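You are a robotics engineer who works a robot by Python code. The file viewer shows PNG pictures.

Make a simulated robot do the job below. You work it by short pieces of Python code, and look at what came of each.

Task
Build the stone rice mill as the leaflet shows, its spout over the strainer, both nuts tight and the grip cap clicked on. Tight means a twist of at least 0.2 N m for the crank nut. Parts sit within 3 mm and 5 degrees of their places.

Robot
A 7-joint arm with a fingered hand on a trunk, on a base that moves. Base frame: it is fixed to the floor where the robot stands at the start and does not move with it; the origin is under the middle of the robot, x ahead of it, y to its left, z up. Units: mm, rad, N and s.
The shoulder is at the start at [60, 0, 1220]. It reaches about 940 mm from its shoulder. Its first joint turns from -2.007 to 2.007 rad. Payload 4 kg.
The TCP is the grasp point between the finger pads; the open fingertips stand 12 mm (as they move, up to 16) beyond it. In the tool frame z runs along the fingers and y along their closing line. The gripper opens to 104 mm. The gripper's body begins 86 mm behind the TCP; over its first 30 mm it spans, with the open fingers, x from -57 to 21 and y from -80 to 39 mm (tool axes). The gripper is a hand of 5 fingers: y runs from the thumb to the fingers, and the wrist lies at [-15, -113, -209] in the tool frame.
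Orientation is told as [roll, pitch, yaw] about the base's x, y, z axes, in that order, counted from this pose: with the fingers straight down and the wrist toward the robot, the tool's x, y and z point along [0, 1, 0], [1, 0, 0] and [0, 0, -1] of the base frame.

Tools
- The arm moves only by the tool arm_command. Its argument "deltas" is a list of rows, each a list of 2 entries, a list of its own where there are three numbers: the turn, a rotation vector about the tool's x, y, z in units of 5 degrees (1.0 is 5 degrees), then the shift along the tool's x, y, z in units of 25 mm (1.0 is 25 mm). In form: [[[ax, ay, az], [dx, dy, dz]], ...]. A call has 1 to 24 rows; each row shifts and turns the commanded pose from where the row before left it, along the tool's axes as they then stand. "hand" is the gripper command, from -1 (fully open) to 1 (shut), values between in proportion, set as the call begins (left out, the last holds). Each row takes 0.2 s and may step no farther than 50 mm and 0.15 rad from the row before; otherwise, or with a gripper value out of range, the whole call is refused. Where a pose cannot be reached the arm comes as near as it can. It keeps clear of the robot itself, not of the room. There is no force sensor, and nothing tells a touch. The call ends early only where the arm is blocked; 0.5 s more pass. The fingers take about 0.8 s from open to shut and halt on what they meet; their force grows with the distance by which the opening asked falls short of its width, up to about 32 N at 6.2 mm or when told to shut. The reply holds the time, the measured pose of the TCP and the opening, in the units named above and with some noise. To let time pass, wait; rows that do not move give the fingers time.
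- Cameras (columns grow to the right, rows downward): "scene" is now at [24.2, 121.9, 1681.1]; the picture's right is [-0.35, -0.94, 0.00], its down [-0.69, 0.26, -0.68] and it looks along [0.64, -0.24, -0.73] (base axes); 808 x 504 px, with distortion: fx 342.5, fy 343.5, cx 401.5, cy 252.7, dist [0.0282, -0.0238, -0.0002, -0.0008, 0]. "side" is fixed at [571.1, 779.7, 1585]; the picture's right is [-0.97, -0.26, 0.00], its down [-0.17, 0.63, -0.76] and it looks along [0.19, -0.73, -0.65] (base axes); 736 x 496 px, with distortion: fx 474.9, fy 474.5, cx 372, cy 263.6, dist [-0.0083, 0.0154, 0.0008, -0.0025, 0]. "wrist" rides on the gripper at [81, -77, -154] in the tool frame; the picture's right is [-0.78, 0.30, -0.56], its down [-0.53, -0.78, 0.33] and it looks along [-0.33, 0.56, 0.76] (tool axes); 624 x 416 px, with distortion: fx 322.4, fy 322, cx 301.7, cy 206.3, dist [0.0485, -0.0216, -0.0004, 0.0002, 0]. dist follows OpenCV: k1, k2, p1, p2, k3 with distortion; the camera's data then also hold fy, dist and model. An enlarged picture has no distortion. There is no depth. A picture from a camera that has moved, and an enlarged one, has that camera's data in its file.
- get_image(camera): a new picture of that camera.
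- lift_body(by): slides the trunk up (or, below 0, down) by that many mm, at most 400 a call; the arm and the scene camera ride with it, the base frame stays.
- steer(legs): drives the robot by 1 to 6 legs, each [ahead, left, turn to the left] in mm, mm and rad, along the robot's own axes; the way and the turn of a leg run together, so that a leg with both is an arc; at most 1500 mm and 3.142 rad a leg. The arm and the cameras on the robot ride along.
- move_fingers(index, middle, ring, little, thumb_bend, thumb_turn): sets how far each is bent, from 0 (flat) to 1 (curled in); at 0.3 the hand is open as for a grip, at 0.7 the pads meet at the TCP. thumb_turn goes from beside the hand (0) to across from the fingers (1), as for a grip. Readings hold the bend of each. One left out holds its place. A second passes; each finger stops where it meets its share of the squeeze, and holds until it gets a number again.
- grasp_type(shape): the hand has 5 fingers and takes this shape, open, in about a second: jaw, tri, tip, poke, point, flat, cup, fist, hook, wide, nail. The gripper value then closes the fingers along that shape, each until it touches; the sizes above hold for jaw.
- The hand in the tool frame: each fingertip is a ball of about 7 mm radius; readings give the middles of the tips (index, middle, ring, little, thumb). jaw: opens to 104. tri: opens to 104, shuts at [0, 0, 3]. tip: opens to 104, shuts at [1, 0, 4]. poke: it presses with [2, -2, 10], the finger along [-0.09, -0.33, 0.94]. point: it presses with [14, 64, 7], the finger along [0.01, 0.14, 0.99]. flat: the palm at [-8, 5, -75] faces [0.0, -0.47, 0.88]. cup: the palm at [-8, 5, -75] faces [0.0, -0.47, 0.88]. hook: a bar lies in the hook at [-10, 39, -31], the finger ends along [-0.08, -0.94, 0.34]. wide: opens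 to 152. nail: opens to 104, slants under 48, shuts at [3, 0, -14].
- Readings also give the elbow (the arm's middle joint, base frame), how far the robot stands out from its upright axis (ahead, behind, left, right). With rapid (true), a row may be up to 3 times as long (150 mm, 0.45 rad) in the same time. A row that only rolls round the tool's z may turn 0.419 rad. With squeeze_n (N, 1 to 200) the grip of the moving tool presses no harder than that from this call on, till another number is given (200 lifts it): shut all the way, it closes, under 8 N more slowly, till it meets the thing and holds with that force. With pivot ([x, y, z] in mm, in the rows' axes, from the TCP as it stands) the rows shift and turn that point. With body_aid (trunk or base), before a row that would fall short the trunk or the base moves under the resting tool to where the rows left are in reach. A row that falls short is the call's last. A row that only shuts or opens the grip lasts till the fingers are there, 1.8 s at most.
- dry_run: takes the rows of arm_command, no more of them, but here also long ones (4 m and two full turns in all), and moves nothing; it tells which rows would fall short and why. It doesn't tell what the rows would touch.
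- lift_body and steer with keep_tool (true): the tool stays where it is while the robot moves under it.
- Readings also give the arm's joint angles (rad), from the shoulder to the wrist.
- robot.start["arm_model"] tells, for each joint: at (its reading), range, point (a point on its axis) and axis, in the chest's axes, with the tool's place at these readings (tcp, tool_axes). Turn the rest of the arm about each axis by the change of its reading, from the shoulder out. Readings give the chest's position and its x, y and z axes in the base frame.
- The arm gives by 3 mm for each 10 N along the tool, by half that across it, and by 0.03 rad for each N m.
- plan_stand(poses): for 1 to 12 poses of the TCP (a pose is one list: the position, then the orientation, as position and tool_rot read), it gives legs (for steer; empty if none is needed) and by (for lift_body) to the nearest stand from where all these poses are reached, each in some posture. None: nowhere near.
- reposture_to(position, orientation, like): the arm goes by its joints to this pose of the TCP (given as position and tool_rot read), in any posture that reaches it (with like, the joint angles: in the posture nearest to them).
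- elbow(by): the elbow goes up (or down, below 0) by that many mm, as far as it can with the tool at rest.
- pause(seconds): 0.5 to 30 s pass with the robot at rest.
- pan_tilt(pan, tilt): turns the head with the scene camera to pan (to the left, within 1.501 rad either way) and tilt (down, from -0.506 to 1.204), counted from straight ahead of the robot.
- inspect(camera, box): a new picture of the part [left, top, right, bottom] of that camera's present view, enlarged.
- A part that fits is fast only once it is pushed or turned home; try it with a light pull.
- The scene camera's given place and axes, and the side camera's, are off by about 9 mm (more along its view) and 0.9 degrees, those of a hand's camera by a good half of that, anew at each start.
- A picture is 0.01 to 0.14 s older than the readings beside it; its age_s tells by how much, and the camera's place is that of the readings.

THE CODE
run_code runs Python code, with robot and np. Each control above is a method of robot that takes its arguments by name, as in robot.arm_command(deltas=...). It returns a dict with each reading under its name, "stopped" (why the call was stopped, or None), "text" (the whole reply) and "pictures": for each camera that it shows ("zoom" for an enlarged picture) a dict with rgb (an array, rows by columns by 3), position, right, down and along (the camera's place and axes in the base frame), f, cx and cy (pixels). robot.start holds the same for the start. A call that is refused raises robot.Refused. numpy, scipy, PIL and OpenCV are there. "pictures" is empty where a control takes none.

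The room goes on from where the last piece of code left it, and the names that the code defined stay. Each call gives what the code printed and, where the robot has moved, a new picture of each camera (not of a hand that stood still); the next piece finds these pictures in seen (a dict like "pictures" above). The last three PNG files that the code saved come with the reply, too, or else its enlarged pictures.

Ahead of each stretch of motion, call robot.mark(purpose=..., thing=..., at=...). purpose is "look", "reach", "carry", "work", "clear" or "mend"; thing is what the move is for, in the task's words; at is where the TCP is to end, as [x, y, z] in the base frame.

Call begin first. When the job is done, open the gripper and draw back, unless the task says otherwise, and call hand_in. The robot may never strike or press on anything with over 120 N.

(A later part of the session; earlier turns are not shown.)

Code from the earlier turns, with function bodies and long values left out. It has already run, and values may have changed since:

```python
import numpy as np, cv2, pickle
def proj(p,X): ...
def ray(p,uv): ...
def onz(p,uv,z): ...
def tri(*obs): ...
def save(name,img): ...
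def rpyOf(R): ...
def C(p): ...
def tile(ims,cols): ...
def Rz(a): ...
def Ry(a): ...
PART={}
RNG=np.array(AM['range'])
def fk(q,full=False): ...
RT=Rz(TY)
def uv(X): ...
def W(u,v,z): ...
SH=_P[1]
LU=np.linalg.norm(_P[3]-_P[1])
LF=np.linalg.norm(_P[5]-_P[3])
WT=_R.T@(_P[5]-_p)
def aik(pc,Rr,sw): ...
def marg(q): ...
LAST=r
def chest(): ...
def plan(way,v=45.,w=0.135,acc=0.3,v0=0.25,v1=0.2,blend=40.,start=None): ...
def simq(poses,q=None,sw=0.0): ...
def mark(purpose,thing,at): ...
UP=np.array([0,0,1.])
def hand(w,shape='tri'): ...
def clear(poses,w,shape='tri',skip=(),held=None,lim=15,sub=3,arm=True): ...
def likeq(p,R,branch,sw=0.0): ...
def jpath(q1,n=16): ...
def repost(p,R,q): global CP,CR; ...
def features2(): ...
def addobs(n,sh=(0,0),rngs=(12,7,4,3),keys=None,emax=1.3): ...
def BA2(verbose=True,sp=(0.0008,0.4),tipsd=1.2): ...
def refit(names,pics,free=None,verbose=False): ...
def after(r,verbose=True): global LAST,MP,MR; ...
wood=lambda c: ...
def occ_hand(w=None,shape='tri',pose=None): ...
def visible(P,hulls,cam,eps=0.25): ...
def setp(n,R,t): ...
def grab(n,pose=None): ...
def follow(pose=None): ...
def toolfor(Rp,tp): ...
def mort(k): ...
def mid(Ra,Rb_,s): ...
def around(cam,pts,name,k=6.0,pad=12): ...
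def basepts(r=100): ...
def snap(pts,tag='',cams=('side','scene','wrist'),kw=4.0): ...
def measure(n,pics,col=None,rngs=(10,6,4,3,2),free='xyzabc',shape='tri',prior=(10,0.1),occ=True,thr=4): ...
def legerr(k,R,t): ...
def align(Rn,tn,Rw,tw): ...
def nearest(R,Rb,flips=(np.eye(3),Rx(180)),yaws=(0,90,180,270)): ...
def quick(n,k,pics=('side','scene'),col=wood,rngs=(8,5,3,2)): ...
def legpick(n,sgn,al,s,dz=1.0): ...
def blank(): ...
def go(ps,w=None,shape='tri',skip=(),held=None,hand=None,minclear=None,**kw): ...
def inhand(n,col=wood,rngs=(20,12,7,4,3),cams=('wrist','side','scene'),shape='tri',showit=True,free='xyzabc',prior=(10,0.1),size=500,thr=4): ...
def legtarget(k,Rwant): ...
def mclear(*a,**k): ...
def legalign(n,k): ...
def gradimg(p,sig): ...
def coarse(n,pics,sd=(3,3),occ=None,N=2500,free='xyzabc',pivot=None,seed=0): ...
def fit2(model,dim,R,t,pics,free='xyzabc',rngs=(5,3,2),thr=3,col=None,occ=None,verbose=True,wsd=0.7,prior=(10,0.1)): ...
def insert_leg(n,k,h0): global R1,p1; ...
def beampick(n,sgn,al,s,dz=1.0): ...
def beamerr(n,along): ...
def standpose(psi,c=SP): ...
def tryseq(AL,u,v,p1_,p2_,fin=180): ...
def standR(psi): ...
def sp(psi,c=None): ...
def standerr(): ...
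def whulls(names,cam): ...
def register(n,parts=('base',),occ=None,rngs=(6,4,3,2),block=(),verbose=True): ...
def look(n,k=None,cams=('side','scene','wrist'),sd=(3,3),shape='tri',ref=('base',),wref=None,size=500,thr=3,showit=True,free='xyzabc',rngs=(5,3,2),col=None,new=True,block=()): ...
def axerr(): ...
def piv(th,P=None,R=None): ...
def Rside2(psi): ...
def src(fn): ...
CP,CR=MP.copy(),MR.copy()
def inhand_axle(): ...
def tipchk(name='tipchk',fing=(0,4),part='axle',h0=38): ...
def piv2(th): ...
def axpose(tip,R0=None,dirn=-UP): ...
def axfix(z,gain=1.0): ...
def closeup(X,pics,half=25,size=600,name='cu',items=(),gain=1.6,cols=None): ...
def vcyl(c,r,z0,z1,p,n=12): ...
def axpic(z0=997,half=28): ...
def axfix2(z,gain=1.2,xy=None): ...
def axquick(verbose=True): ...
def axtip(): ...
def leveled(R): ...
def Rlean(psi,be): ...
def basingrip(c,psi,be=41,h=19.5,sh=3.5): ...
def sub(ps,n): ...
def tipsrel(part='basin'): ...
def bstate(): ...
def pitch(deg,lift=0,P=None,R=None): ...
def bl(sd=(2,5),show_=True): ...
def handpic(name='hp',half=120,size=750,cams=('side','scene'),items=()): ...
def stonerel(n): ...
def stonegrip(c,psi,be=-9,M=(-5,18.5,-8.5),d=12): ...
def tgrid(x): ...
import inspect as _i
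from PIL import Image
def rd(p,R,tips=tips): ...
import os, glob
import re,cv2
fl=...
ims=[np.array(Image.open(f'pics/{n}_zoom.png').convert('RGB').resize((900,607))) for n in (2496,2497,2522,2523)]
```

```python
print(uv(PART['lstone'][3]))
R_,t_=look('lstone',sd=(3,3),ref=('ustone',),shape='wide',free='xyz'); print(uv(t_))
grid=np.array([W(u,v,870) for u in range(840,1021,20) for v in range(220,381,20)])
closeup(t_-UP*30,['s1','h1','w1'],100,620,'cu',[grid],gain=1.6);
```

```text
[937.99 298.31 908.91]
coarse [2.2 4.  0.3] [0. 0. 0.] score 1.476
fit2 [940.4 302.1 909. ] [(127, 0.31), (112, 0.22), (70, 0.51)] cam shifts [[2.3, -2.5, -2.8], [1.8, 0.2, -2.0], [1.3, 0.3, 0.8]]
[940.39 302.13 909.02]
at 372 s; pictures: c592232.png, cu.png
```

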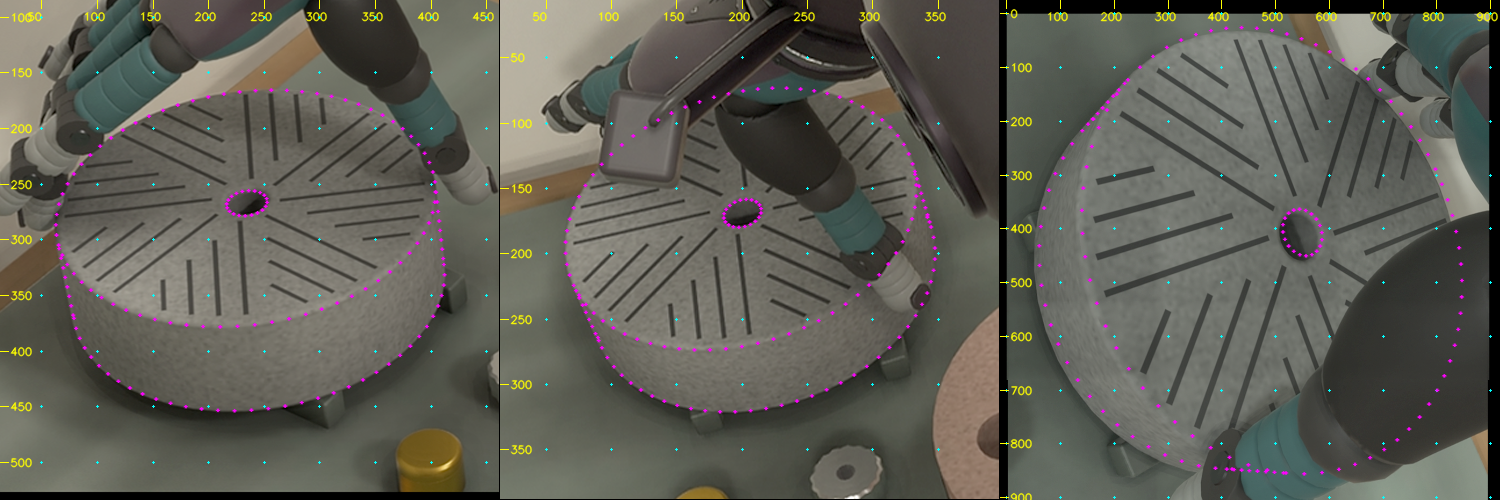

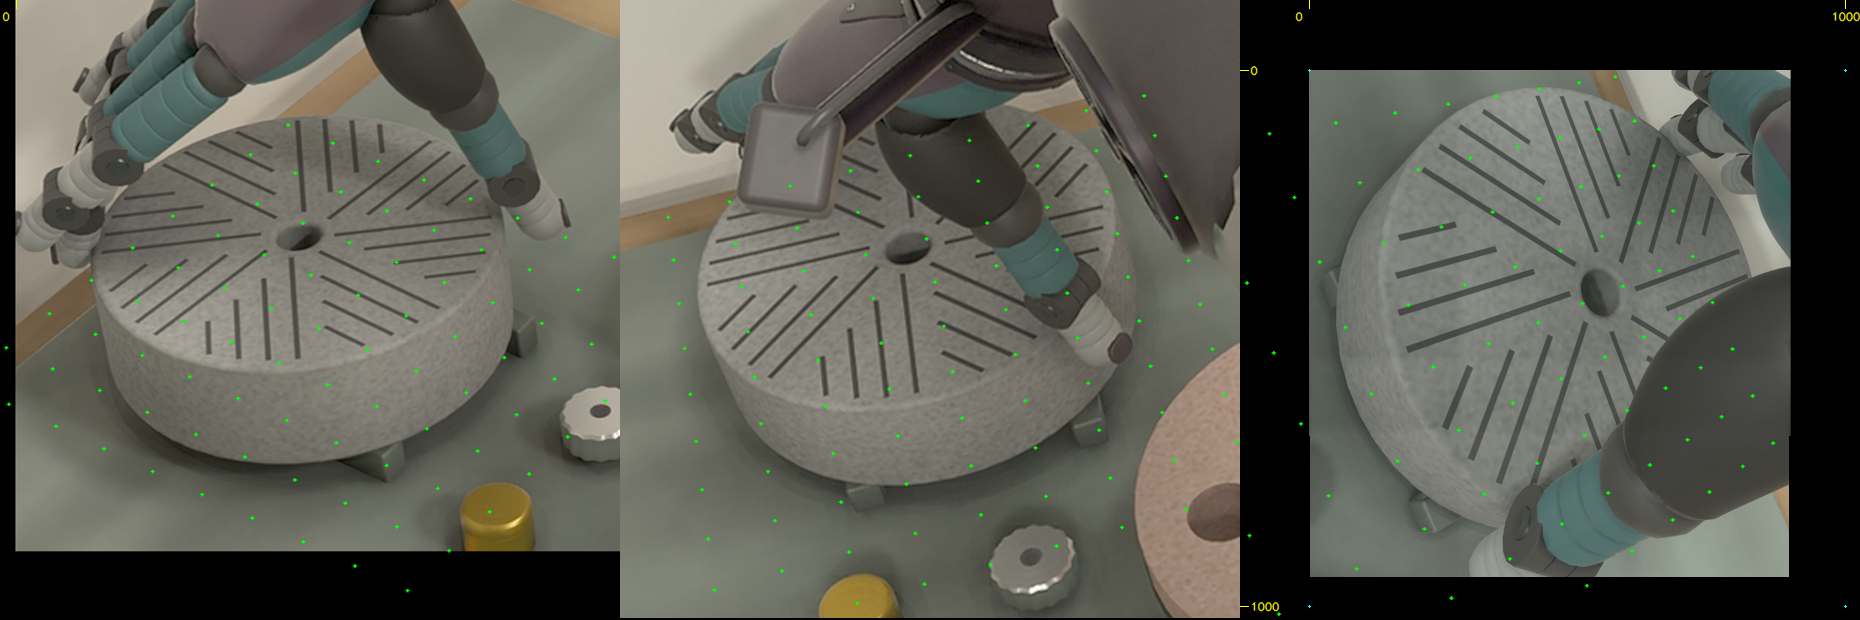

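```python
def cupix(k,X,half,size,px):
    p=C(k); c=proj(p,X)[0]; s=p['f']/((X-p['position'])@p['along']); h=half*s; box=np.round([c[0]-h,c[1]-h,c[0]+h,c[1]+h]); sc=size/(box[2]-box[0])
    return np.array(px)/sc+box[:2]
X_=t_-UP*30
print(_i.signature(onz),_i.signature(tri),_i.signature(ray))
for k,pts in (('s1',[(387,479),(403,468),(522,358),(537,345)]),('h1',[(856-620,514),(885-620,505),(1083-620,447),(1108-620,440)])):
    for q in pts: print(k,uv(onz(C(k),cupix(k,X_,100,620,q),858)).round(1))
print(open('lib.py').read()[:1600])
```

```text
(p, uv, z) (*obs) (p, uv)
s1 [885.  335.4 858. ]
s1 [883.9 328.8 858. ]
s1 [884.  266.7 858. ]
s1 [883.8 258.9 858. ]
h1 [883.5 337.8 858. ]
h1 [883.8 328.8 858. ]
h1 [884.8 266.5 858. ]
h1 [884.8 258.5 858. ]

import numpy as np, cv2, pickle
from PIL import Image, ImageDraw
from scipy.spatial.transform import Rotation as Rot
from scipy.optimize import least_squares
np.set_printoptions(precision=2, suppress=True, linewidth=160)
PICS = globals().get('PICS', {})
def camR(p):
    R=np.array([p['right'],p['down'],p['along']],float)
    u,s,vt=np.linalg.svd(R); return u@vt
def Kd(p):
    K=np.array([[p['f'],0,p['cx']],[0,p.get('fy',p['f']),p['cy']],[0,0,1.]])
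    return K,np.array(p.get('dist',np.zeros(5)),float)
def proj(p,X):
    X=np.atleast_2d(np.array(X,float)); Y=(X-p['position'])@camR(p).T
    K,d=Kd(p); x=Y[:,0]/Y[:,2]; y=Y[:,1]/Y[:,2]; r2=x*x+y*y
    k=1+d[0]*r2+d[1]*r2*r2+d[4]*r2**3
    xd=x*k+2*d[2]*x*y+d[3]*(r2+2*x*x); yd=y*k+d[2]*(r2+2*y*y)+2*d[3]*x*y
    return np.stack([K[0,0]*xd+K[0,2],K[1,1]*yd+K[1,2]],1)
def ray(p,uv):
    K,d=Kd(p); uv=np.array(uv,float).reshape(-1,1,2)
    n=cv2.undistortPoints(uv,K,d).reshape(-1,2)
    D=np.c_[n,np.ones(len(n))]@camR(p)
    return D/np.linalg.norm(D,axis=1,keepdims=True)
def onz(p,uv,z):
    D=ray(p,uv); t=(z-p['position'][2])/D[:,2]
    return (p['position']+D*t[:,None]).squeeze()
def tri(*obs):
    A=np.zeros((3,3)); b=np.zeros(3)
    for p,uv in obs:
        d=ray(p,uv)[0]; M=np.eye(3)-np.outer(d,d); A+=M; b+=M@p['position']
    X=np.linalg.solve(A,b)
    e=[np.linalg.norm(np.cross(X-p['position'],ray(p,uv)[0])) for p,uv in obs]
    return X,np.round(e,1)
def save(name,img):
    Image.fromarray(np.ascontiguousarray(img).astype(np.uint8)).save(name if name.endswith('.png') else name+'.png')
at 372 s; pictures: none, as the robot has not moved
```

```python
print(RNG.T)
tl=PART['lstone'][3].copy(); tm=W(673.5,-74.95,1085)
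o,Rc=chest()
for be in (-33,-40):
  for psi in (0,30,50,65,90):
    R=Rlean(psi,be)
    for nm,c in (('pick',tl),('mill',tm),('over',tm+UP*45)):
        p=c-R@np.array([0,-3,0.])
        s=aik(Rc.T@(p-o),Rc.T@R,0)
        print(be,psi,nm,[ (q.round(2).tolist(),round(marg(q),2)) for q in s[:2]])
```

```text
[[-1.95 -0.31 -2.57  0.03 -2.86 -2.01 -3.  ]
 [ 1.95  2.71  2.57  2.65  2.86  2.01  3.  ]]
-33 0 pick []
-33 0 mill [([0.4, 0.57, -0.0, 1.58, 0.04, 0.92, -0.41], np.float64(0.89)), ([0.4, 0.57, -0.0, 1.58, -3.11, -0.92, 2.73], np.float64(-0.24))]
-33 0 over [([0.4, 0.51, -0.0, 1.54, 0.03, 1.03, -0.41], np.float64(0.82)), ([0.4, 0.51, -0.0, 1.54, -3.11, -1.03, 2.74], np.float64(-0.25))]
-33 30 pick []
-33 30 mill [([0.37, 0.57, -0.0, 1.58, 0.07, 0.94, -0.92], np.float64(0.88)), ([0.37, 0.57, -0.0, 1.58, -3.07, -0.94, 2.22], np.float64(-0.21))]
-33 30 over [([0.37, 0.51, -0.0, 1.54, 0.06, 1.05, -0.92], np.float64(0.82)), ([0.37, 0.51, -0.0, 1.54, -3.08, -1.05, 2.23], np.float64(-0.22))]
-33 50 pick []
-33 50 mill [([0.36, 0.56, -0.0, 1.6, 0.08, 0.96, -1.26], np.float64(0.88)), ([0.36, 0.56, -0.0, 1.6, -3.06, -0.96, 1.88], np.float64(-0.2))]
-33 50 over [([0.36, 0.5, -0.0, 1.55, 0.08, 1.07, -1.25], np.float64(0.81)), ([0.36, 0.5, -0.0, 1.55, -3.07, -1.07, 1.89], np.float64(-0.2))]
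-33 65 pick []
-33 65 mill [([0.35, 0.55, -0.0, 1.61, 0.09, 0.97, -1.52], np.float64(0.87)), ([0.35, 0.55, -0.0, 1.61, -3.06, -0.97, 1.63], np.float64(-0.19))]
-33 65 over [([0.35, 0.48, -0.0, 1.57, 0.08, 1.08, -1.51], np.float64(0.8)), ([0.35, 0.48, -0.0, 1.57, -3.06, -1.08, 1.64], np.float64(-0.2))]
-33 90 pick []
-33 90 mill [([0.33, 0.53, -0.0, 1.65, 0.08, 0.98, -1.94], np.float64(0.84)), ([0.33, 0.53, -0.0, 1.65, -3.06, -0.98, 1.2], np.float64(-0.2))]
-33 90 over [([0.33, 0.46, -0.0, 1.61, 0.08, 1.1, -1.93], np.float64(0.77)), ([0.33, 0.46, -0.0, 1.61, -3.07, -1.1, 1.21], np.float64(-0.2))]
-40 0 pick []
-40 0 mill [([0.38, 0.64, -0.0, 1.48, -0.02, 1.07, -0.36], np.float64(0.94)), ([0.38, 0.64, -0.0, 1.48, 3.12, -1.07, 2.78], np.float64(-0.26))]
-40 0 over [([0.38, 0.58, -0.0, 1.43, -0.02, 1.18, -0.36], np.float64(0.83)), ([0.38, 0.58, -0.0, 1.43, 3.12, -1.18, 2.78], np.float64(-0.26))]
-40 30 pick []
-40 30 mill [([0.33, 0.62, -0.0, 1.51, -0.04, 1.04, -0.82], np.float64(0.94)), ([0.33, 0.62, -0.0, 1.51, 3.1, -1.04, 2.32], np.float64(-0.24))]
-40 30 over [([0.33, 0.56, -0.0, 1.47, -0.04, 1.15, -0.82], np.float64(0.86)), ([0.33, 0.56, -0.0, 1.47, 3.1, -1.15, 2.32], np.float64(-0.24))]
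-40 50 pick []
-40 50 mill [([0.3, 0.59, -0.0, 1.56, -0.06, 1.01, -1.13], np.float64(0.91)), ([0.3, 0.59, -0.0, 1.56, 3.09, -1.01, 2.01], np.float64(-0.22))]
-40 50 over [([0.3, 0.53, -0.0, 1.52, -0.05, 1.12, -1.14], np.float64(0.84)), ([0.3, 0.53, -0.0, 1.52, 3.09, -1.12, 2.0], np.float64(-0.23))]
-40 65 pick []
-40 65 mill [([0.29, 0.57, -0.0, 1.6, -0.06, 0.98, -1.37], np.float64(0.88)), ([0.29, 0.57, -0.0, 1.6, 3.08, -0.98, 1.77], np.float64(-0.22))]
-40 65 over [([0.29, 0.5, -0.0, 1.56, -0.06, 1.09, -1.38], np.float64(0.81)), ([0.29, 0.5, -0.0, 1.56, 3.08, -1.09, 1.76], np.float64(-0.22))]
-40 90 pick []
-40 90 mill [([0.27, 0.52, -0.0, 1.69, -0.06, 0.92, -1.8], np.float64(0.83)), ([0.27, 0.52, -0.0, 1.69, 3.08, -0.92, 1.35], np.float64(-0.22))]
-40 90 over [([0.27, 0.45, -0.0, 1.64, -0.06, 1.04, -1.8], np.float64(0.76)), ([0.27, 0.45, -0.0, 1.64, 3.08, -1.04, 1.34], np.float64(-0.22))]
at 372 s; pictures: none, as the robot has not moved
```

```python
print(LU,LF,SH,uv(o+Rc@SH)); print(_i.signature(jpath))
def Rst(psi,be,ti):
    R=Rlean(psi,be); return R@Ry(-ti)     # ti>0: wrist goes toward tool +x
for psi,ti in ((90,0),(90,8),(90,15),(65,0),(65,8),(65,15),(110,8),(40,0)):
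    R=Rst(psi,-33,ti); p=tl-R@np.array([0,-3,0.]); wv=p+R@WT
    out=[]
    for du,dv in((0,0),(25,0),(25,60),(25,120)):
        D=np.linalg.norm(wv-(o+Rc@SH+W(du,dv,0))); out.append(round(D))
    s=aik(Rc.T@(p-o),Rc.T@R,0)
    print(psi,ti,'wrist',uv(wv).round(),out,[q.round(2).tolist() for q in s[:2]])
print(robot.plan_stand(poses=[[*map(float,tl-Rst(75,-33,5)@np.array([0,-3,0.])),*map(float,rpyOf(Rst(75,-33,5)))],[*map(float,tm),*map(float,rpyOf(Rst(75,-33,5)))]])['text'])
```

```text
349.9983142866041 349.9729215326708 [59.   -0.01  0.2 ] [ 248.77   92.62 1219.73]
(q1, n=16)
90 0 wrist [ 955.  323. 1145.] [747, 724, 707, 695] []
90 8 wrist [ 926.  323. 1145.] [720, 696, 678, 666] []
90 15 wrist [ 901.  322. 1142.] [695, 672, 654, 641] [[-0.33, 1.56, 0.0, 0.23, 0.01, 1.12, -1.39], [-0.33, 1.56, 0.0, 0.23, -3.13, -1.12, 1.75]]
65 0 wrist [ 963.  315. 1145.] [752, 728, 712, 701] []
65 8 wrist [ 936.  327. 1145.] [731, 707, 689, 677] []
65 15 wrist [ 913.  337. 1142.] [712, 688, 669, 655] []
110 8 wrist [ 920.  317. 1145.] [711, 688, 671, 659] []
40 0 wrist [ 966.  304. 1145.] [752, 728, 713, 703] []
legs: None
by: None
at 372 s; pictures: scene, wrist, side
```

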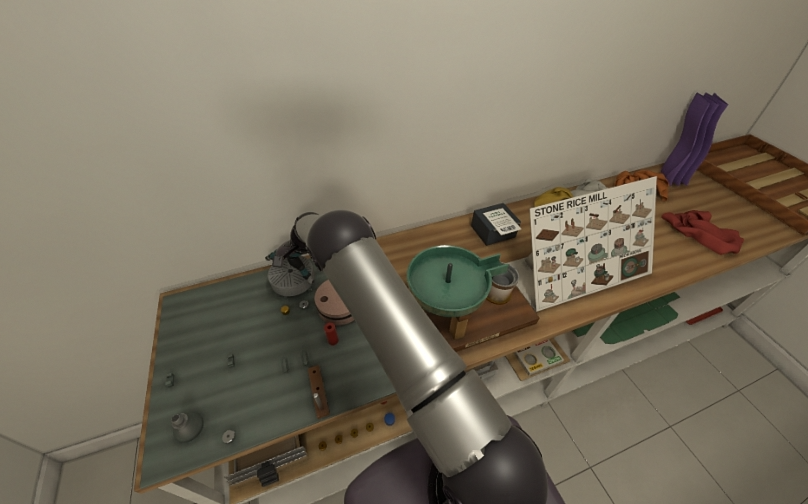

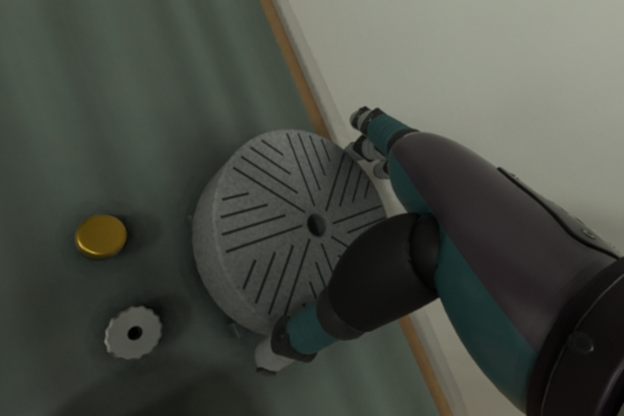

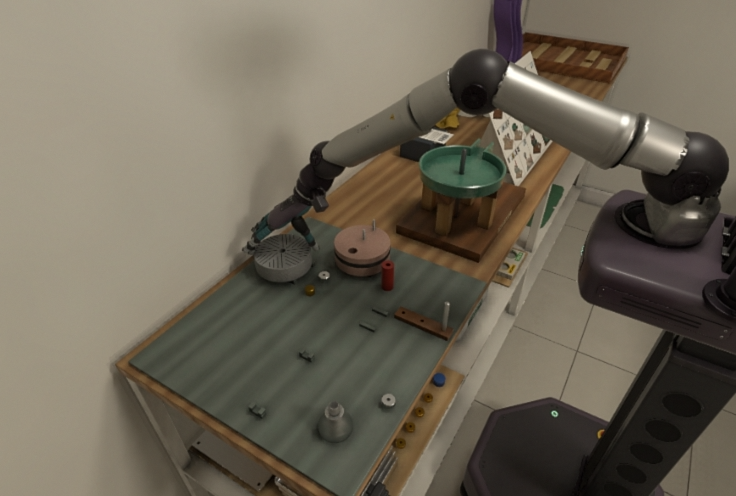

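```python
def jp(q0,q1,o,Rc,n=16):
    out=[]
    for s in np.linspace(0,1,n+1):
        p,R=fk(q0*(1-s)+q1*s); out.append((o+Rc@p,Rc@R))
    return out
o,Rc=chest(); sh=W(15,120,0)
RB=Rst(90,-33,10); pB=tl+UP*60-RB@np.array([0,-3,0.])
qB=aik(Rc.T@(pB-o-sh),Rc.T@RB,0)[0]; print(qB)
for A_,RA in ((W(880,270,975),Rlean(45,-8)),(W(860,250,990),Rlean(55,-10)),(W(820,230,1010),Rlean(60,-10)),(W(860,220,990),Rlean(60,0))):
    qA=aik(Rc.T@(A_-o),Rc.T@RA,0)[1]
    P=jp(qA,qB,o+sh,Rc); U=np.array([uv(p) for p,R in P]); print(qA, U.min(0).round(),U.max(0).round())
    clear(P,140,'wide',arm=False,lim=60)
```

```text
[-0.16  1.27  0.    0.64  0.06  1.08 -1.53]
[-0.17  1.04  0.    1.12 -2.64 -0.61  2.18] [895. 235. 968.] [1075.  402. 1061.]
clear: wall/ring -101.4@8, wall/middle -96.6@8, wall/little -96.5@8, wall/index -89.1@8, wall/palm -28.7@9, lstone/index 6.1@16, lstone/middle 7.9@16, lstone/ring 15.0@16, wall/thumb 21.3@7, wall/wrist 38.6@9, lstone/little 39.4@16, mat/index 57.2@16, mat/middle 59.0@16 of 17
[-0.14  1.    0.    1.15 -2.62 -0.72  1.98] [875. 231. 968.] [1078.  390. 1075.]
clear: wall/ring -102.0@8, wall/middle -97.0@8, wall/little -96.5@8, wall/index -89.0@8, wall/palm -29.3@9, lstone/index 6.2@16, lstone/middle 7.9@16, wall/thumb 14.5@7, lstone/ring 15.6@16, wall/wrist 37.6@9, lstone/little 40.0@16, mat/index 57.2@16, mat/middle 59.0@16 of 17
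[-0.11  0.87  0.    1.33 -2.56 -0.73  1.81] [835. 224. 968.] [1061.  368. 1082.]
clear: wall/ring -85.5@8, wall/little -81.1@9, wall/middle -79.9@8, wall/index -71.3@8, wall/palm -16.7@9, lstone/index 6.2@16, lstone/middle 7.9@16, lstone/ring 15.7@16, wall/thumb 32.0@7, lstone/little 40.1@16, wall/wrist 49.4@10, mat/index 57.2@16, mat/middle 59.0@16 of 17
[-0.03  0.98  0.    1.25 -2.28 -0.73  1.52] [875. 212. 968.] [1066.  343. 1056.]
clear: wall/ring -90.7@8, wall/little -87.0@8, wall/middle -84.7@8, wall/index -75.9@8, wall/palm -22.0@9, lstone/index 6.2@16, lstone/middle 7.9@16, lstone/ring 15.0@16, wall/thumb 27.1@7, lstone/little 39.3@16, wall/wrist 44.0@9, mat/index 57.2@16, mat/middle 59.0@16 of 17
at 372 s; pictures: none, as the robot has not moved
```

```python
S_,N_=hand(140,'wide')
def wallclr(P): return min(1045-((S_[:,:3]@R.T+p)@RT[:,0]+S_[:,3]).max() for p,R in P)
res=[]
RB=Rst(90,-33,10); pB=tl+UP*75-RB@np.array([0,-3,0.])+W(-15,0,0); qB=aik(Rc.T@(pB-o-sh),Rc.T@RB,0)[0]
for u in (700,740,780,820):
 for z in (1000,1050):
  for psi in (20,40,60):
   for be in (0,10,20):
    A_=W(u,230,z); RA=Rlean(psi,be); s=aik(Rc.T@(A_-o),Rc.T@RA,0)
    if not s: continue
    qA=s[1]
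    if marg(qA)<0.1: continue
    P=jp(qA,qB,o+sh,Rc); c=wallclr(P); L=sum(np.linalg.norm(a[0]-b[0]) for a,b in zip(P[1:],P[:-1]))+np.linalg.norm(A_-CP)
    if c>10: res.append((round(L),round(c),u,z,psi,be,qA.round(2).tolist(),round(min(p[2] for p,R in P))))
for r_ in sorted(res)[:15]: print(r_)
```

```text
(287, 42, 820, 1000, 20, 20, [-0.14, 0.79, 0.0, 1.86, -0.34, -0.52, 0.19], 963)
(288, 43, 820, 1000, 20, 10, [-0.15, 0.76, 0.0, 1.77, -0.6, -0.24, 0.46], 978)
(330, 40, 820, 1050, 20, 20, [-0.14, 0.66, 0.0, 1.88, -0.42, -0.41, 0.28], 983)
(336, 57, 780, 1000, 20, 10, [-0.17, 0.7, 0.0, 1.91, -0.42, -0.3, 0.29], 975)
(345, 53, 780, 1000, 20, 20, [-0.16, 0.73, 0.0, 2.0, -0.27, -0.6, 0.13], 960)
(373, 33, 820, 1050, 20, 10, [-0.15, 0.65, 0.0, 1.77, -1.0, -0.16, 0.87], 983)
(375, 52, 780, 1050, 20, 20, [-0.16, 0.59, 0.0, 2.01, -0.34, -0.48, 0.2], 983)
(392, 52, 780, 1050, 20, 10, [-0.17, 0.57, 0.0, 1.91, -0.67, -0.2, 0.55], 983)
(399, 65, 740, 1000, 20, 10, [-0.19, 0.64, 0.0, 2.04, -0.3, -0.37, 0.18], 972)
(412, 61, 740, 1000, 20, 20, [-0.18, 0.69, 0.0, 2.13, -0.22, -0.67, 0.08], 956)
(422, 61, 740, 1000, 20, 0, [-0.2, 0.63, 0.0, 1.93, -0.94, -0.1, 0.83], 983)
(432, 29, 780, 1000, 20, 0, [-0.18, 0.7, 0.0, 1.79, -1.71, -0.09, 1.58], 983)
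(433, 60, 740, 1050, 20, 20, [-0.18, 0.53, 0.0, 2.14, -0.27, -0.54, 0.14], 983)
(434, 25, 780, 1000, 40, 20, [-0.02, 0.77, 0.0, 1.89, -1.0, -0.67, 0.47], 974)
(438, 63, 740, 1050, 20, 10, [-0.19, 0.5, 0.0, 2.04, -0.46, -0.25, 0.35], 983)
at 372 s; pictures: none, as the robot has not moved
```

```python
A_=W(825,232,1005); RA=Rlean(20,14)
ps=plan([(CP+UP*45+W(-10,-8,0),CR,30),(A_,RA)],v=40)
clear(ps[1:],140,'wide',lim=25); print(simq(ps).round(2)[[0,len(ps)//2,-1]])
mark('mend','lower stone',A_); go(ps)
x,y,h=LAST['robot x, y, heading']; dl=Rz(-np.degrees(h))@W(15,120,0); print(dl)
mark('reach','lower stone',CP+W(15,120,0))
r=robot.steer(legs=[[float(dl[0]),float(dl[1]),0.0]]); CP=np.array(r['position'],float); after(r); print(r['text'][:300]); print(uv([*r['robot x, y, heading'][:2],0]),r['robot x, y, heading'])
```

```text
clear: ustone/thumb 17.1@0, lstone/middle 18.0@0, lstone/index 19.0@0, lstone/ring 21.9@0 of 6
[[-0.18  1.22  0.    0.96 -2.57 -0.51  2.2 ]
 [-0.16  0.92  0.    1.47 -1.78 -0.23  1.51]
 [-0.15  0.76  0.    1.79 -0.47 -0.33  0.33]]
t 373.9 stopped None | tcp [ 826.1  230.4 1002.1] err [ 1.1 -1.6 -2.9] [ 0.1 -1.1 -3.6] rot [-0.08 -0.06 -0.08] | w 142.2 q [ 0.48  1.    0.85  1.78 -2.49  0.41  1.84] cz 1219.6
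[ 16.11 119.86   0.  ]
t 375.5 stopped None | tcp [ 840.   346.7 1001.8] err [-1.7 -1.7  1. ] [0. 0. 0.] rot [-0.1   0.01 -0.07] | w 142.2 q [ 0.47  1.    0.85  1.78 -2.48  0.41  1.83] cz 1221.6
time: 375.5
position: [906.9, 85.7, 1000.8]
tool_rot: [-0.002, -0.242, 0.048]
gripper_width: 142.2
shape: fingers
bend: [0.0, 0.16, 0.1, 0.0, 0.32, 1.0]
fingertips: [[7.1, 97.1, -26.1], [-4.3, 81.1, 0.1], [-30.7, 86.5, -12.3], [-45.6, 78.0, -37.7], [-0.5, -56.6, 2.1]]
joint angles: [0.475, 1.004, 0.
[199.11 206.85   0.  ] [251.1, 139.2, -0.289]
at 376 s; pictures: scene, wrist, side
```

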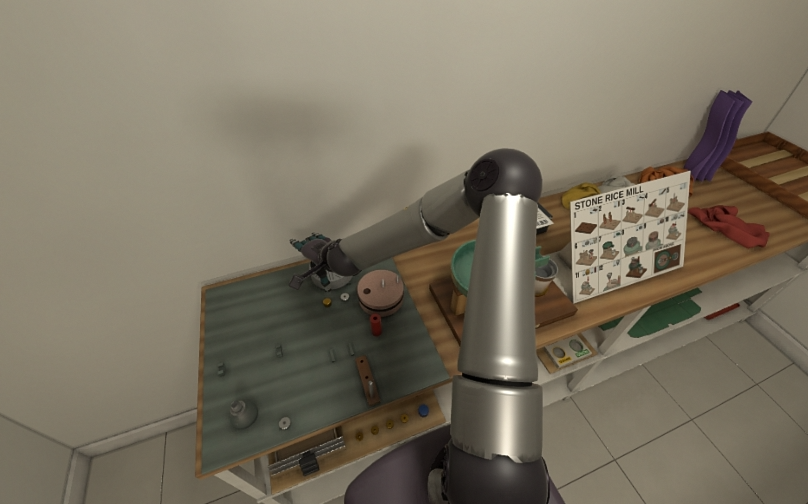

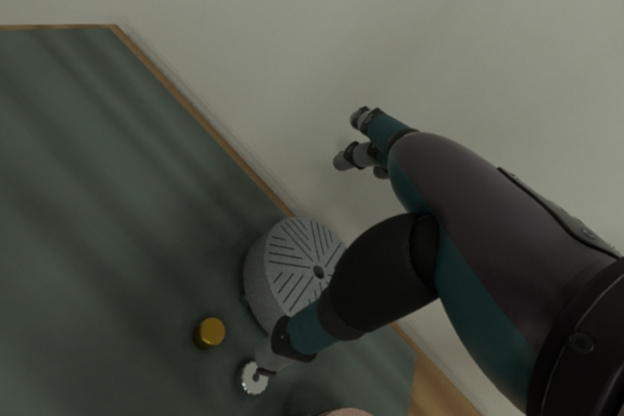

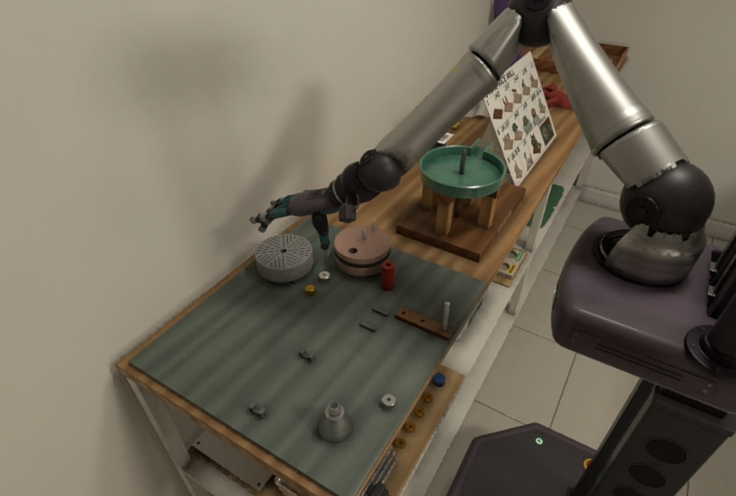

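```python
mark('reach','lower stone',CP)
after(robot.move_fingers(index=0.22,middle=0.22,ring=0.22,little=0.0,thumb_bend=0.78)); print(LAST['bend'],LAST['fingertips'])
handpic(half=90)
o,Rc=chest(); qA=np.array(LAST['joint angles'])
for du,dz in((-15,75),(-40,75),(-60,85)):
  for sw in (0,0.3,0.6):
    pB=tl+UP*dz-RB@np.array([0,-3,0.])+W(du,0,0); qB=aik(Rc.T@(pB-o),Rc.T@RB,sw)[0]
    P=jp(qA,qB,o,Rc); U=np.array([uv(p) for p,R in P]); print(du,sw,qB,round(wallclr(P)),U.min(0).round(),U.max(0).round())
```

```text
t 377.0 stopped None | tcp [ 840.   346.4 1001.9] err [-1.7 -2.   1.1] [ 0.1 -0.3  0.2] rot [-0.08  0.01 -0.09] | w 68.9 q [ 0.48  1.    0.85  1.78 -2.48  0.41  1.83] cz 1221.6
[0.21, 0.22, 0.22, 0.0, 0.79, 1.0] [[6.8, 71.0, -2.7], [-11.1, 72.8, 1.4], [-28.9, 70.4, -2.6], [-53.1, 75.3, -36.5], [-0.9, -11.4, 5.1]]
-15 0 [-0.17  1.2   0.    0.75  0.06  1.04 -1.52] 66 [840. 179. 942.] [ 926.  348. 1003.]
-15 0.3 [-0.05  1.21  0.32  0.75 -0.28  1.05 -1.39] 46 [840. 208. 962.] [ 926.  348. 1003.]
-15 0.6 [ 0.05  1.26  0.63  0.75 -0.62  1.1  -1.28] 29 [840. 235. 978.] [ 926.  348. 1003.]
-40 0 [-0.17  1.11  0.    0.92  0.06  0.95 -1.52] 82 [840. 194. 942.] [ 901.  348. 1003.]
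-40 0.3 [-0.03  1.13  0.33  0.92 -0.3   0.97 -1.36] 63 [840. 221. 963.] [ 901.  348. 1003.]
-40 0.6 [ 0.1   1.2   0.65  0.92 -0.65  1.03 -1.22] 48 [840. 244. 979.] [ 905.  348. 1003.]
-60 0 [-0.18  1.03  0.    1.04  0.06  0.91 -1.52] 92 [840. 202. 947.] [ 881.  348. 1003.]
-60 0.3 [-0.01  1.06  0.35  1.04 -0.31  0.93 -1.33] 75 [840. 228. 969.] [ 881.  348. 1003.]
-60 0.6 [ 0.14  1.13  0.67  1.04 -0.66  1.   -1.17] 60 [840. 248. 986.] [ 893.  348. 1003.]
at 377 s; pictures: scene, wrist, side, hp.png
```

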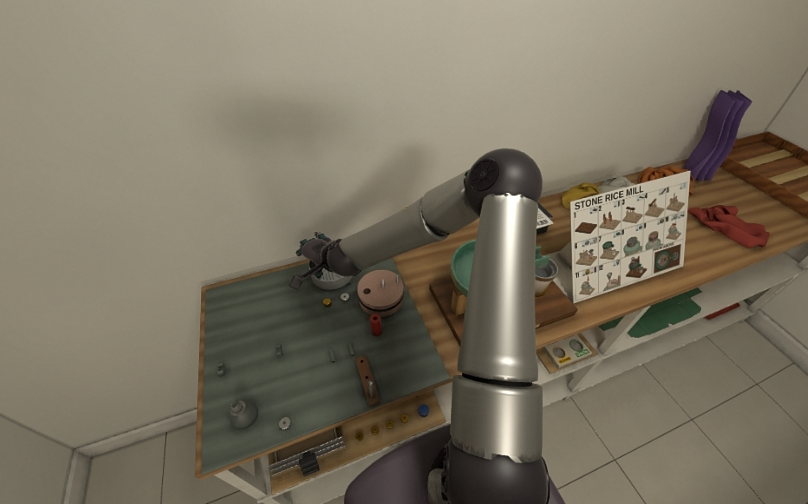

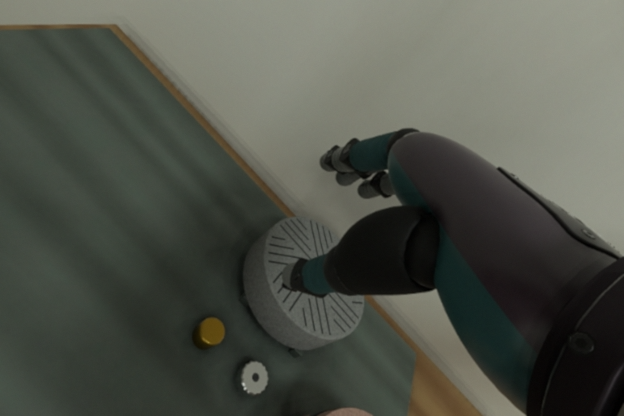

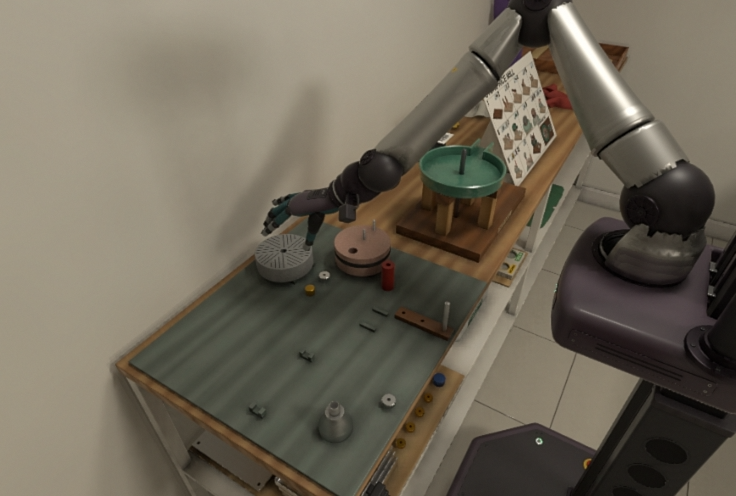

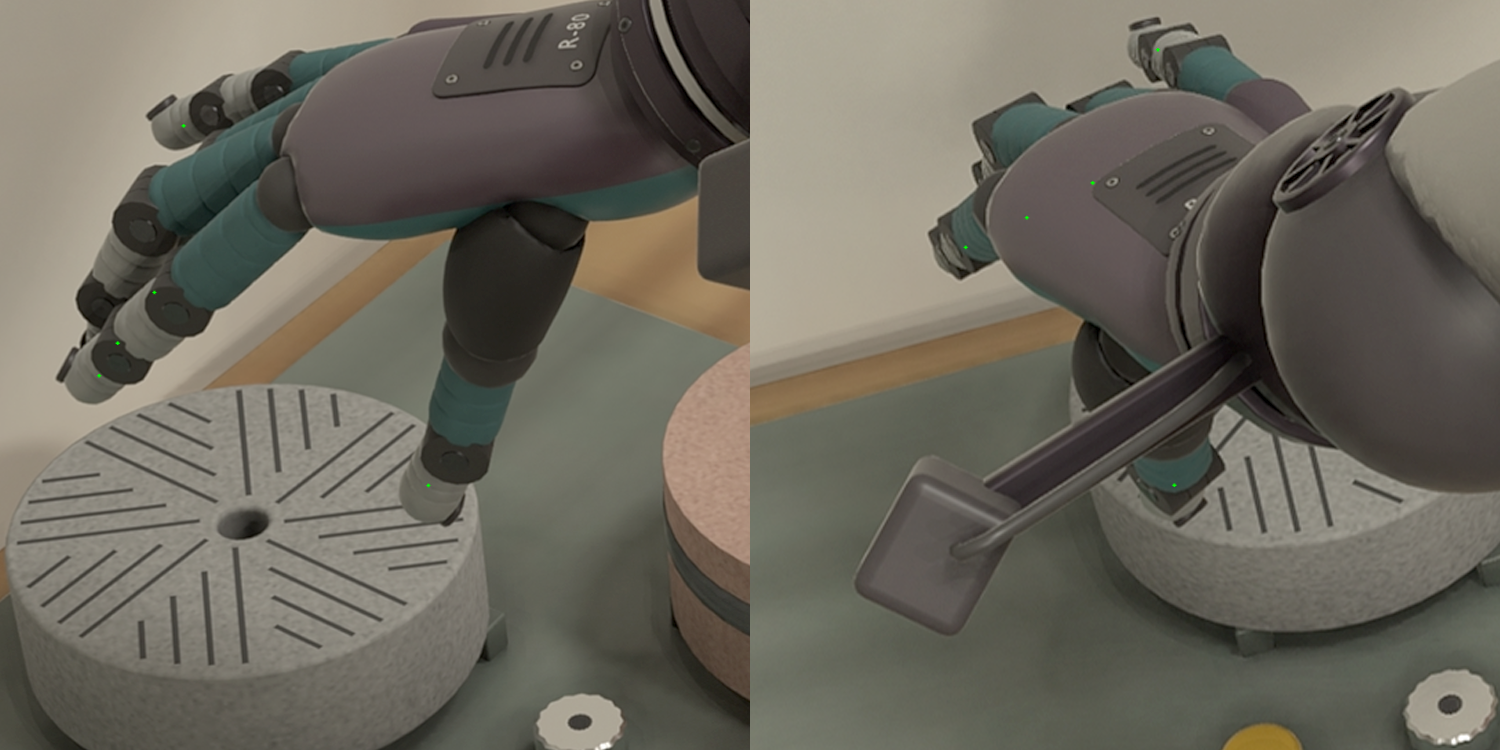

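```python
tips=np.array(LAST['fingertips'])
def holepose(psi,be,ti,c,dz=2.5,tips=None):
    tips=np.array(LAST['fingertips']) if tips is None else tips
    R=Rst(psi,be,ti); return c+UP*dz-R@tips[4],R
for be,ti in((-34,8),(-36,8),(-36,5),(-37,10)):
    p,R=holepose(90,be,ti,tl); s=aik(Rc.T@(p-o),Rc.T@R,0); print(be,ti,rd(p,R,tips) if 0 else np.c_[np.hypot(*((tips@R.T+p-tl)[:,:2].T)),-(tips@R.T+p-tl)[:,2]].round(1).tolist(),s[0] if s else None)
pG,RG=holepose(90,-35.5,8,tl)
pB=pG+UP*70+W(-5,0,0); qB=aik(Rc.T@(pB-o),Rc.T@RG,0.3)[0]; P=jp(qA,qB,o,Rc); print(qB)
clear(P,130,'jaw',arm=False,lim=45); clear(P,10,'jaw',arm=False,lim=45)
```

```text
-34 8 [[72.6, 38.1], [73.3, 40.4], [78.9, 33.7], [109.1, 5.8], [0.0, -2.5]] [-0.18  1.43  0.    0.5   0.04  1.09 -1.48]
-36 8 [[71.1, 40.6], [71.8, 42.9], [77.7, 36.3], [108.8, 9.3], [0.0, -2.5]] [-0.19  1.44  0.    0.48 -0.    1.1  -1.45]
-36 5 [[71.3, 40.2], [71.5, 43.3], [77.1, 37.4], [108.6, 11.3], [0.0, -2.5]] [-0.19  1.52  0.    0.32  0.    1.23 -1.42]
-37 10 [[70.2, 42.0], [71.1, 43.8], [77.4, 36.8], [108.7, 9.7], [0.0, -2.5]] [-0.2   1.41  0.    0.55 -0.03  1.04 -1.45]
[-0.1   1.3   0.31  0.58 -0.32  1.17 -1.36]
clear: lstone/index -4.2@12, lstone/middle 0.9@13, lstone/ring 8.2@13, lstone/little 26.7@13, wall/little 39.4@8, ustone/thumb 43.0@4 of 17
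clear: lstone/index 35.3@12, lstone/middle 38.7@12 of 17
at 377 s; pictures: none, as the robot has not moved
```

```python
pG,RG=holepose(90,-35.5,9,tl)
pB=pG+UP*100+W(-10,0,0); qB=aik(Rc.T@(pB-o),Rc.T@RG,0.3)[0]; P=jp(qA,qB,o,Rc,32); print(qB)
c1=mclear(P,130,'jaw',arm=False,lim=45); print(c1); assert c1>15
mark('reach','lower stone',pB); repost(pB,RG,qB)
R_,t_=look('lstone',sd=(4,4),ref=('ustone',),shape='wide',free='xyz'); print(uv(t_)); print(LAST['fingertips'])
```

```text
[-0.09  1.22  0.32  0.66 -0.32  1.16 -1.36]
18.3
t 381.4 stopped None | tcp [ 926.8  312.7 1007.9] err [-1.9 -1.5 -1. ] [0.6 1.  0.8] rot [-0.08  0.33  0.04] | w 48.8 q [-0.09  1.22  0.31  0.66 -0.31  1.16 -1.36] cz 1221.9
coarse [-2.1 -1.1 -0.3] [0. 0. 0.] score 1.545
fit2 [938.2 301.2 909. ] [(135, 0.28), (142, 0.19), (48, 0.37)] cam shifts [[2.1, -2.2, -2.4], [1.1, -0.1, -1.2], [-0.5, 0.6, 1.4]]
[938.17 301.2  909.02]
[[7.5, 70.3, -2.5], [-11.1, 72.8, 1.4], [-28.9, 70.4, -2.6], [-53.1, 75.3, -36.5], [4.7, 5.7, -3.0]]
at 381 s; pictures: scene, wrist, side, c595211.png
```

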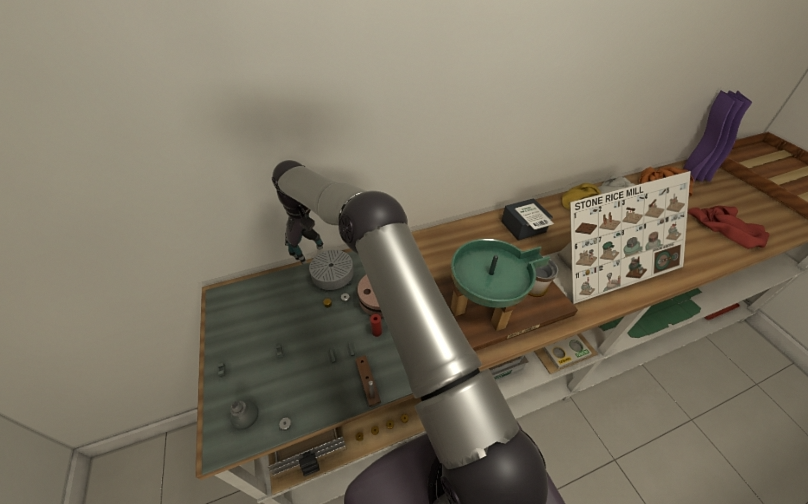

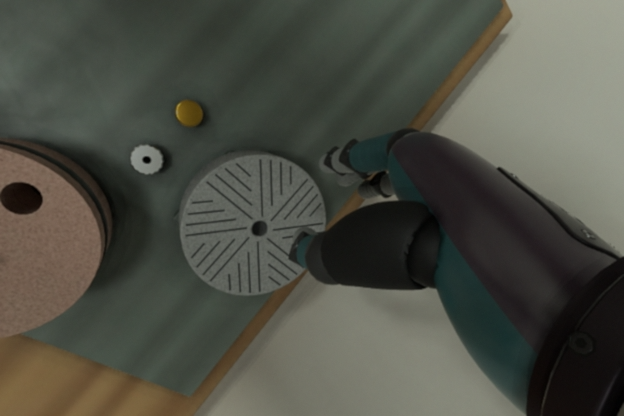

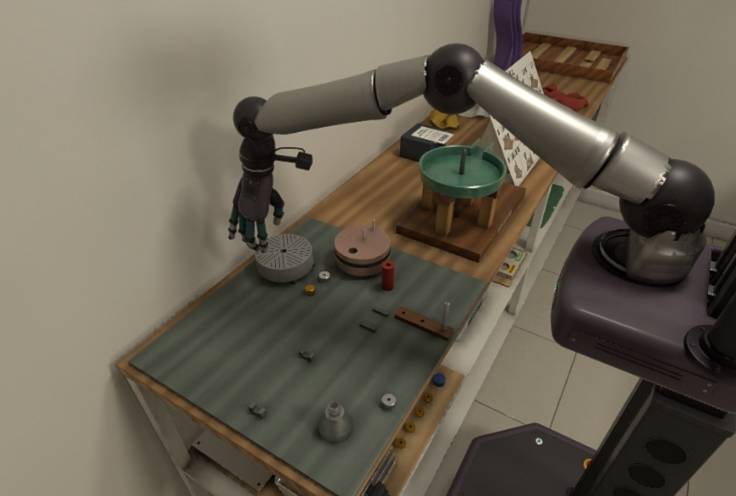

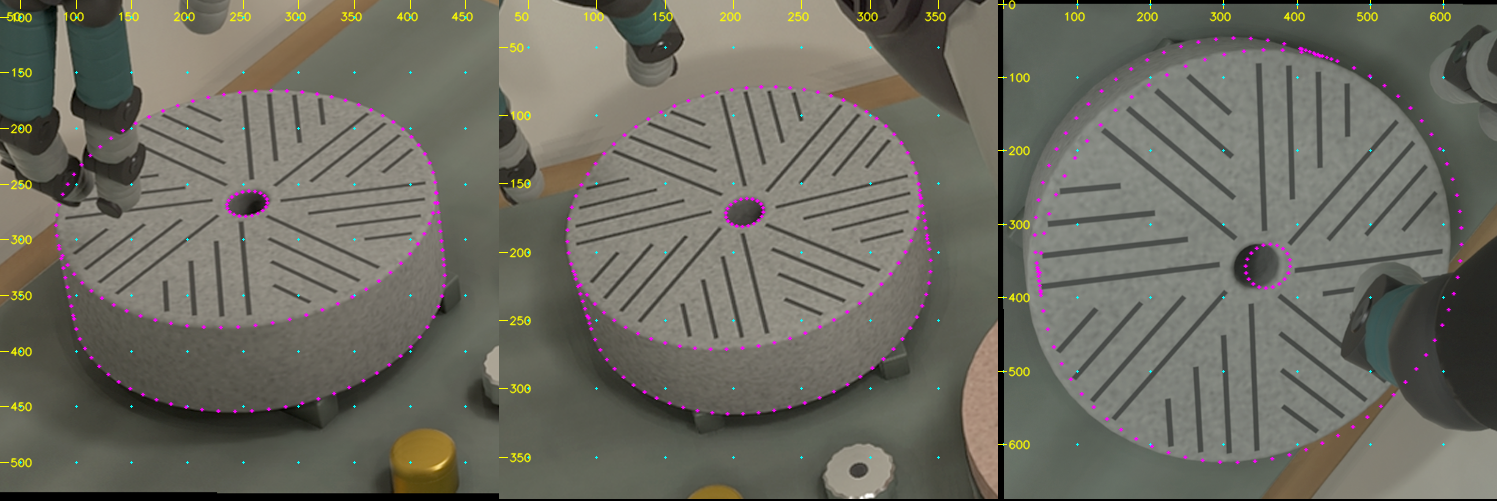

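```python
print(LAST['bend']); handpic(half=70,size=800)
print(np.array(LAST['fingertips'])@MR.T@RT+uv(MP))
```

```text
[0.22, 0.22, 0.22, 0.0, 0.86, 0.84]
[[ 918.76  370.65  968.11]
 [ 937.72  372.14  965.78]
 [ 954.72  374.12  972.56]
 [ 973.46  399.81  999.91]
 [ 921.7   318.65 1006.45]]
at 381 s; pictures: hp.png
```

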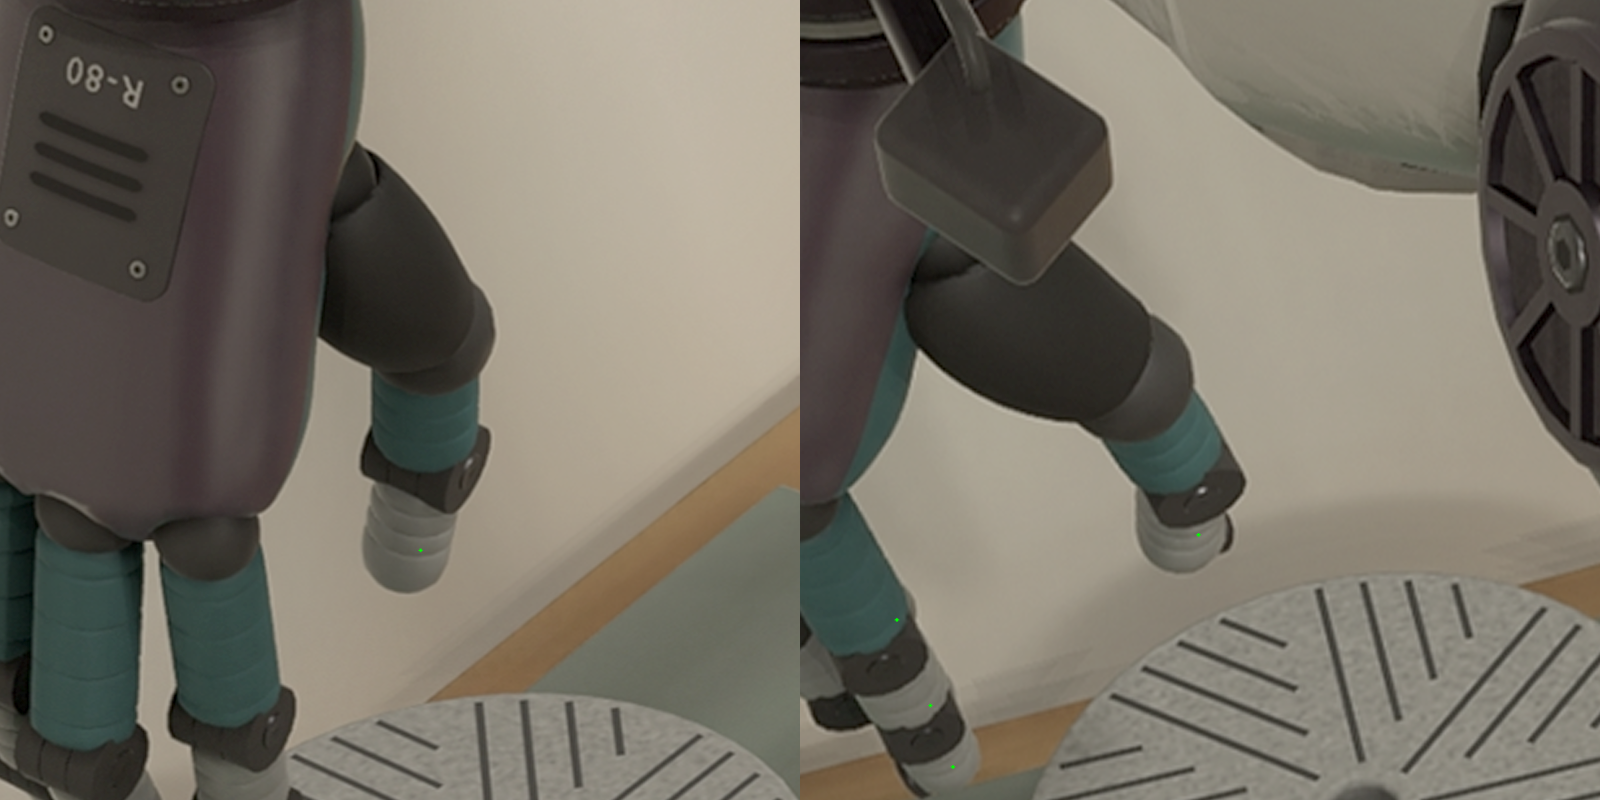

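```python
mark('reach','lower stone',CP)
after(robot.grasp_type(shape='wide')); print(LAST['fingertips'])
after(robot.move_fingers(little=0.0,thumb_bend=0.755)); print(LAST['bend'],LAST['fingertips'])
```

```text
t 382.2 stopped None | tcp [ 926.8  312.6 1007.9] err [-1.9 -1.6 -0.9] [0.5 0.8 0.9] rot [-0.08  0.32 -0.02] | w 127.9 q [-0.09  1.22  0.31  0.66 -0.31  1.16 -1.36] cz 1221.9
[[6.6, 82.7, -14.3], [-11.1, 82.1, -12.8], [-26.8, 79.7, -13.4], [-45.2, 76.3, -35.5], [2.8, -81.9, -13.1]]
t 383.9 stopped None | tcp [ 926.9  312.6 1008. ] err [-1.8 -1.6 -0.9] [0.5 0.8 0.9] rot [-0.09  0.32 -0.03] | w 83.9 q [-0.09  1.22  0.31  0.66 -0.31  1.16 -1.36] cz 1221.9
[0.14, 0.16, 0.13, 0.0, 0.8, 1.0] [[6.6, 82.7, -14.3], [-11.2, 83.3, -13.1], [-26.8, 83.5, -17.3], [-54.4, 77.0, -38.2], [-8.8, -14.4, 4.2]]
at 384 s; pictures: scene, wrist, side
```

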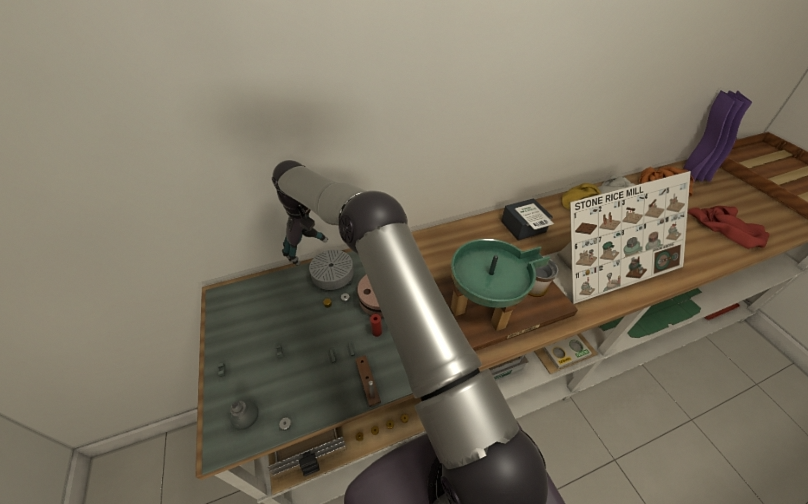

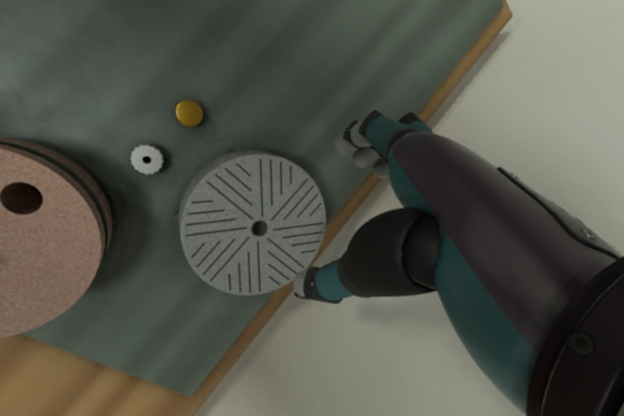

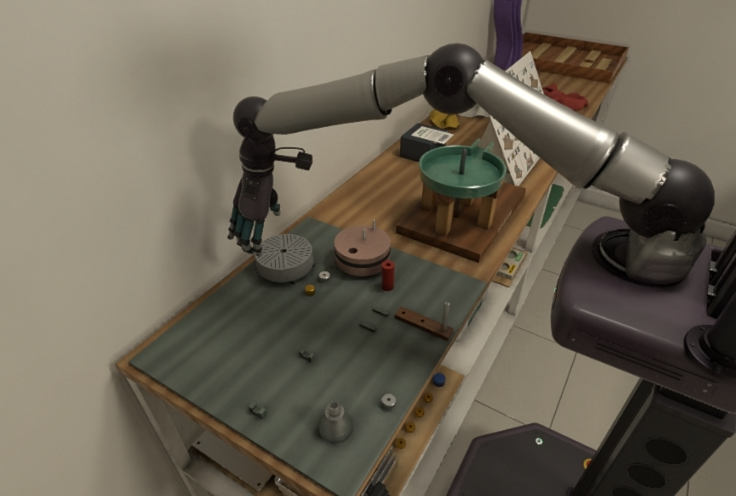

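```python
r=robot.get_image(camera='wrist'); print({k:r[k] for k in r if k in('bend','fingertips','time')}); handpic(half=80,size=700)
```

```text
{}
at 384 s; pictures: hp.png
```

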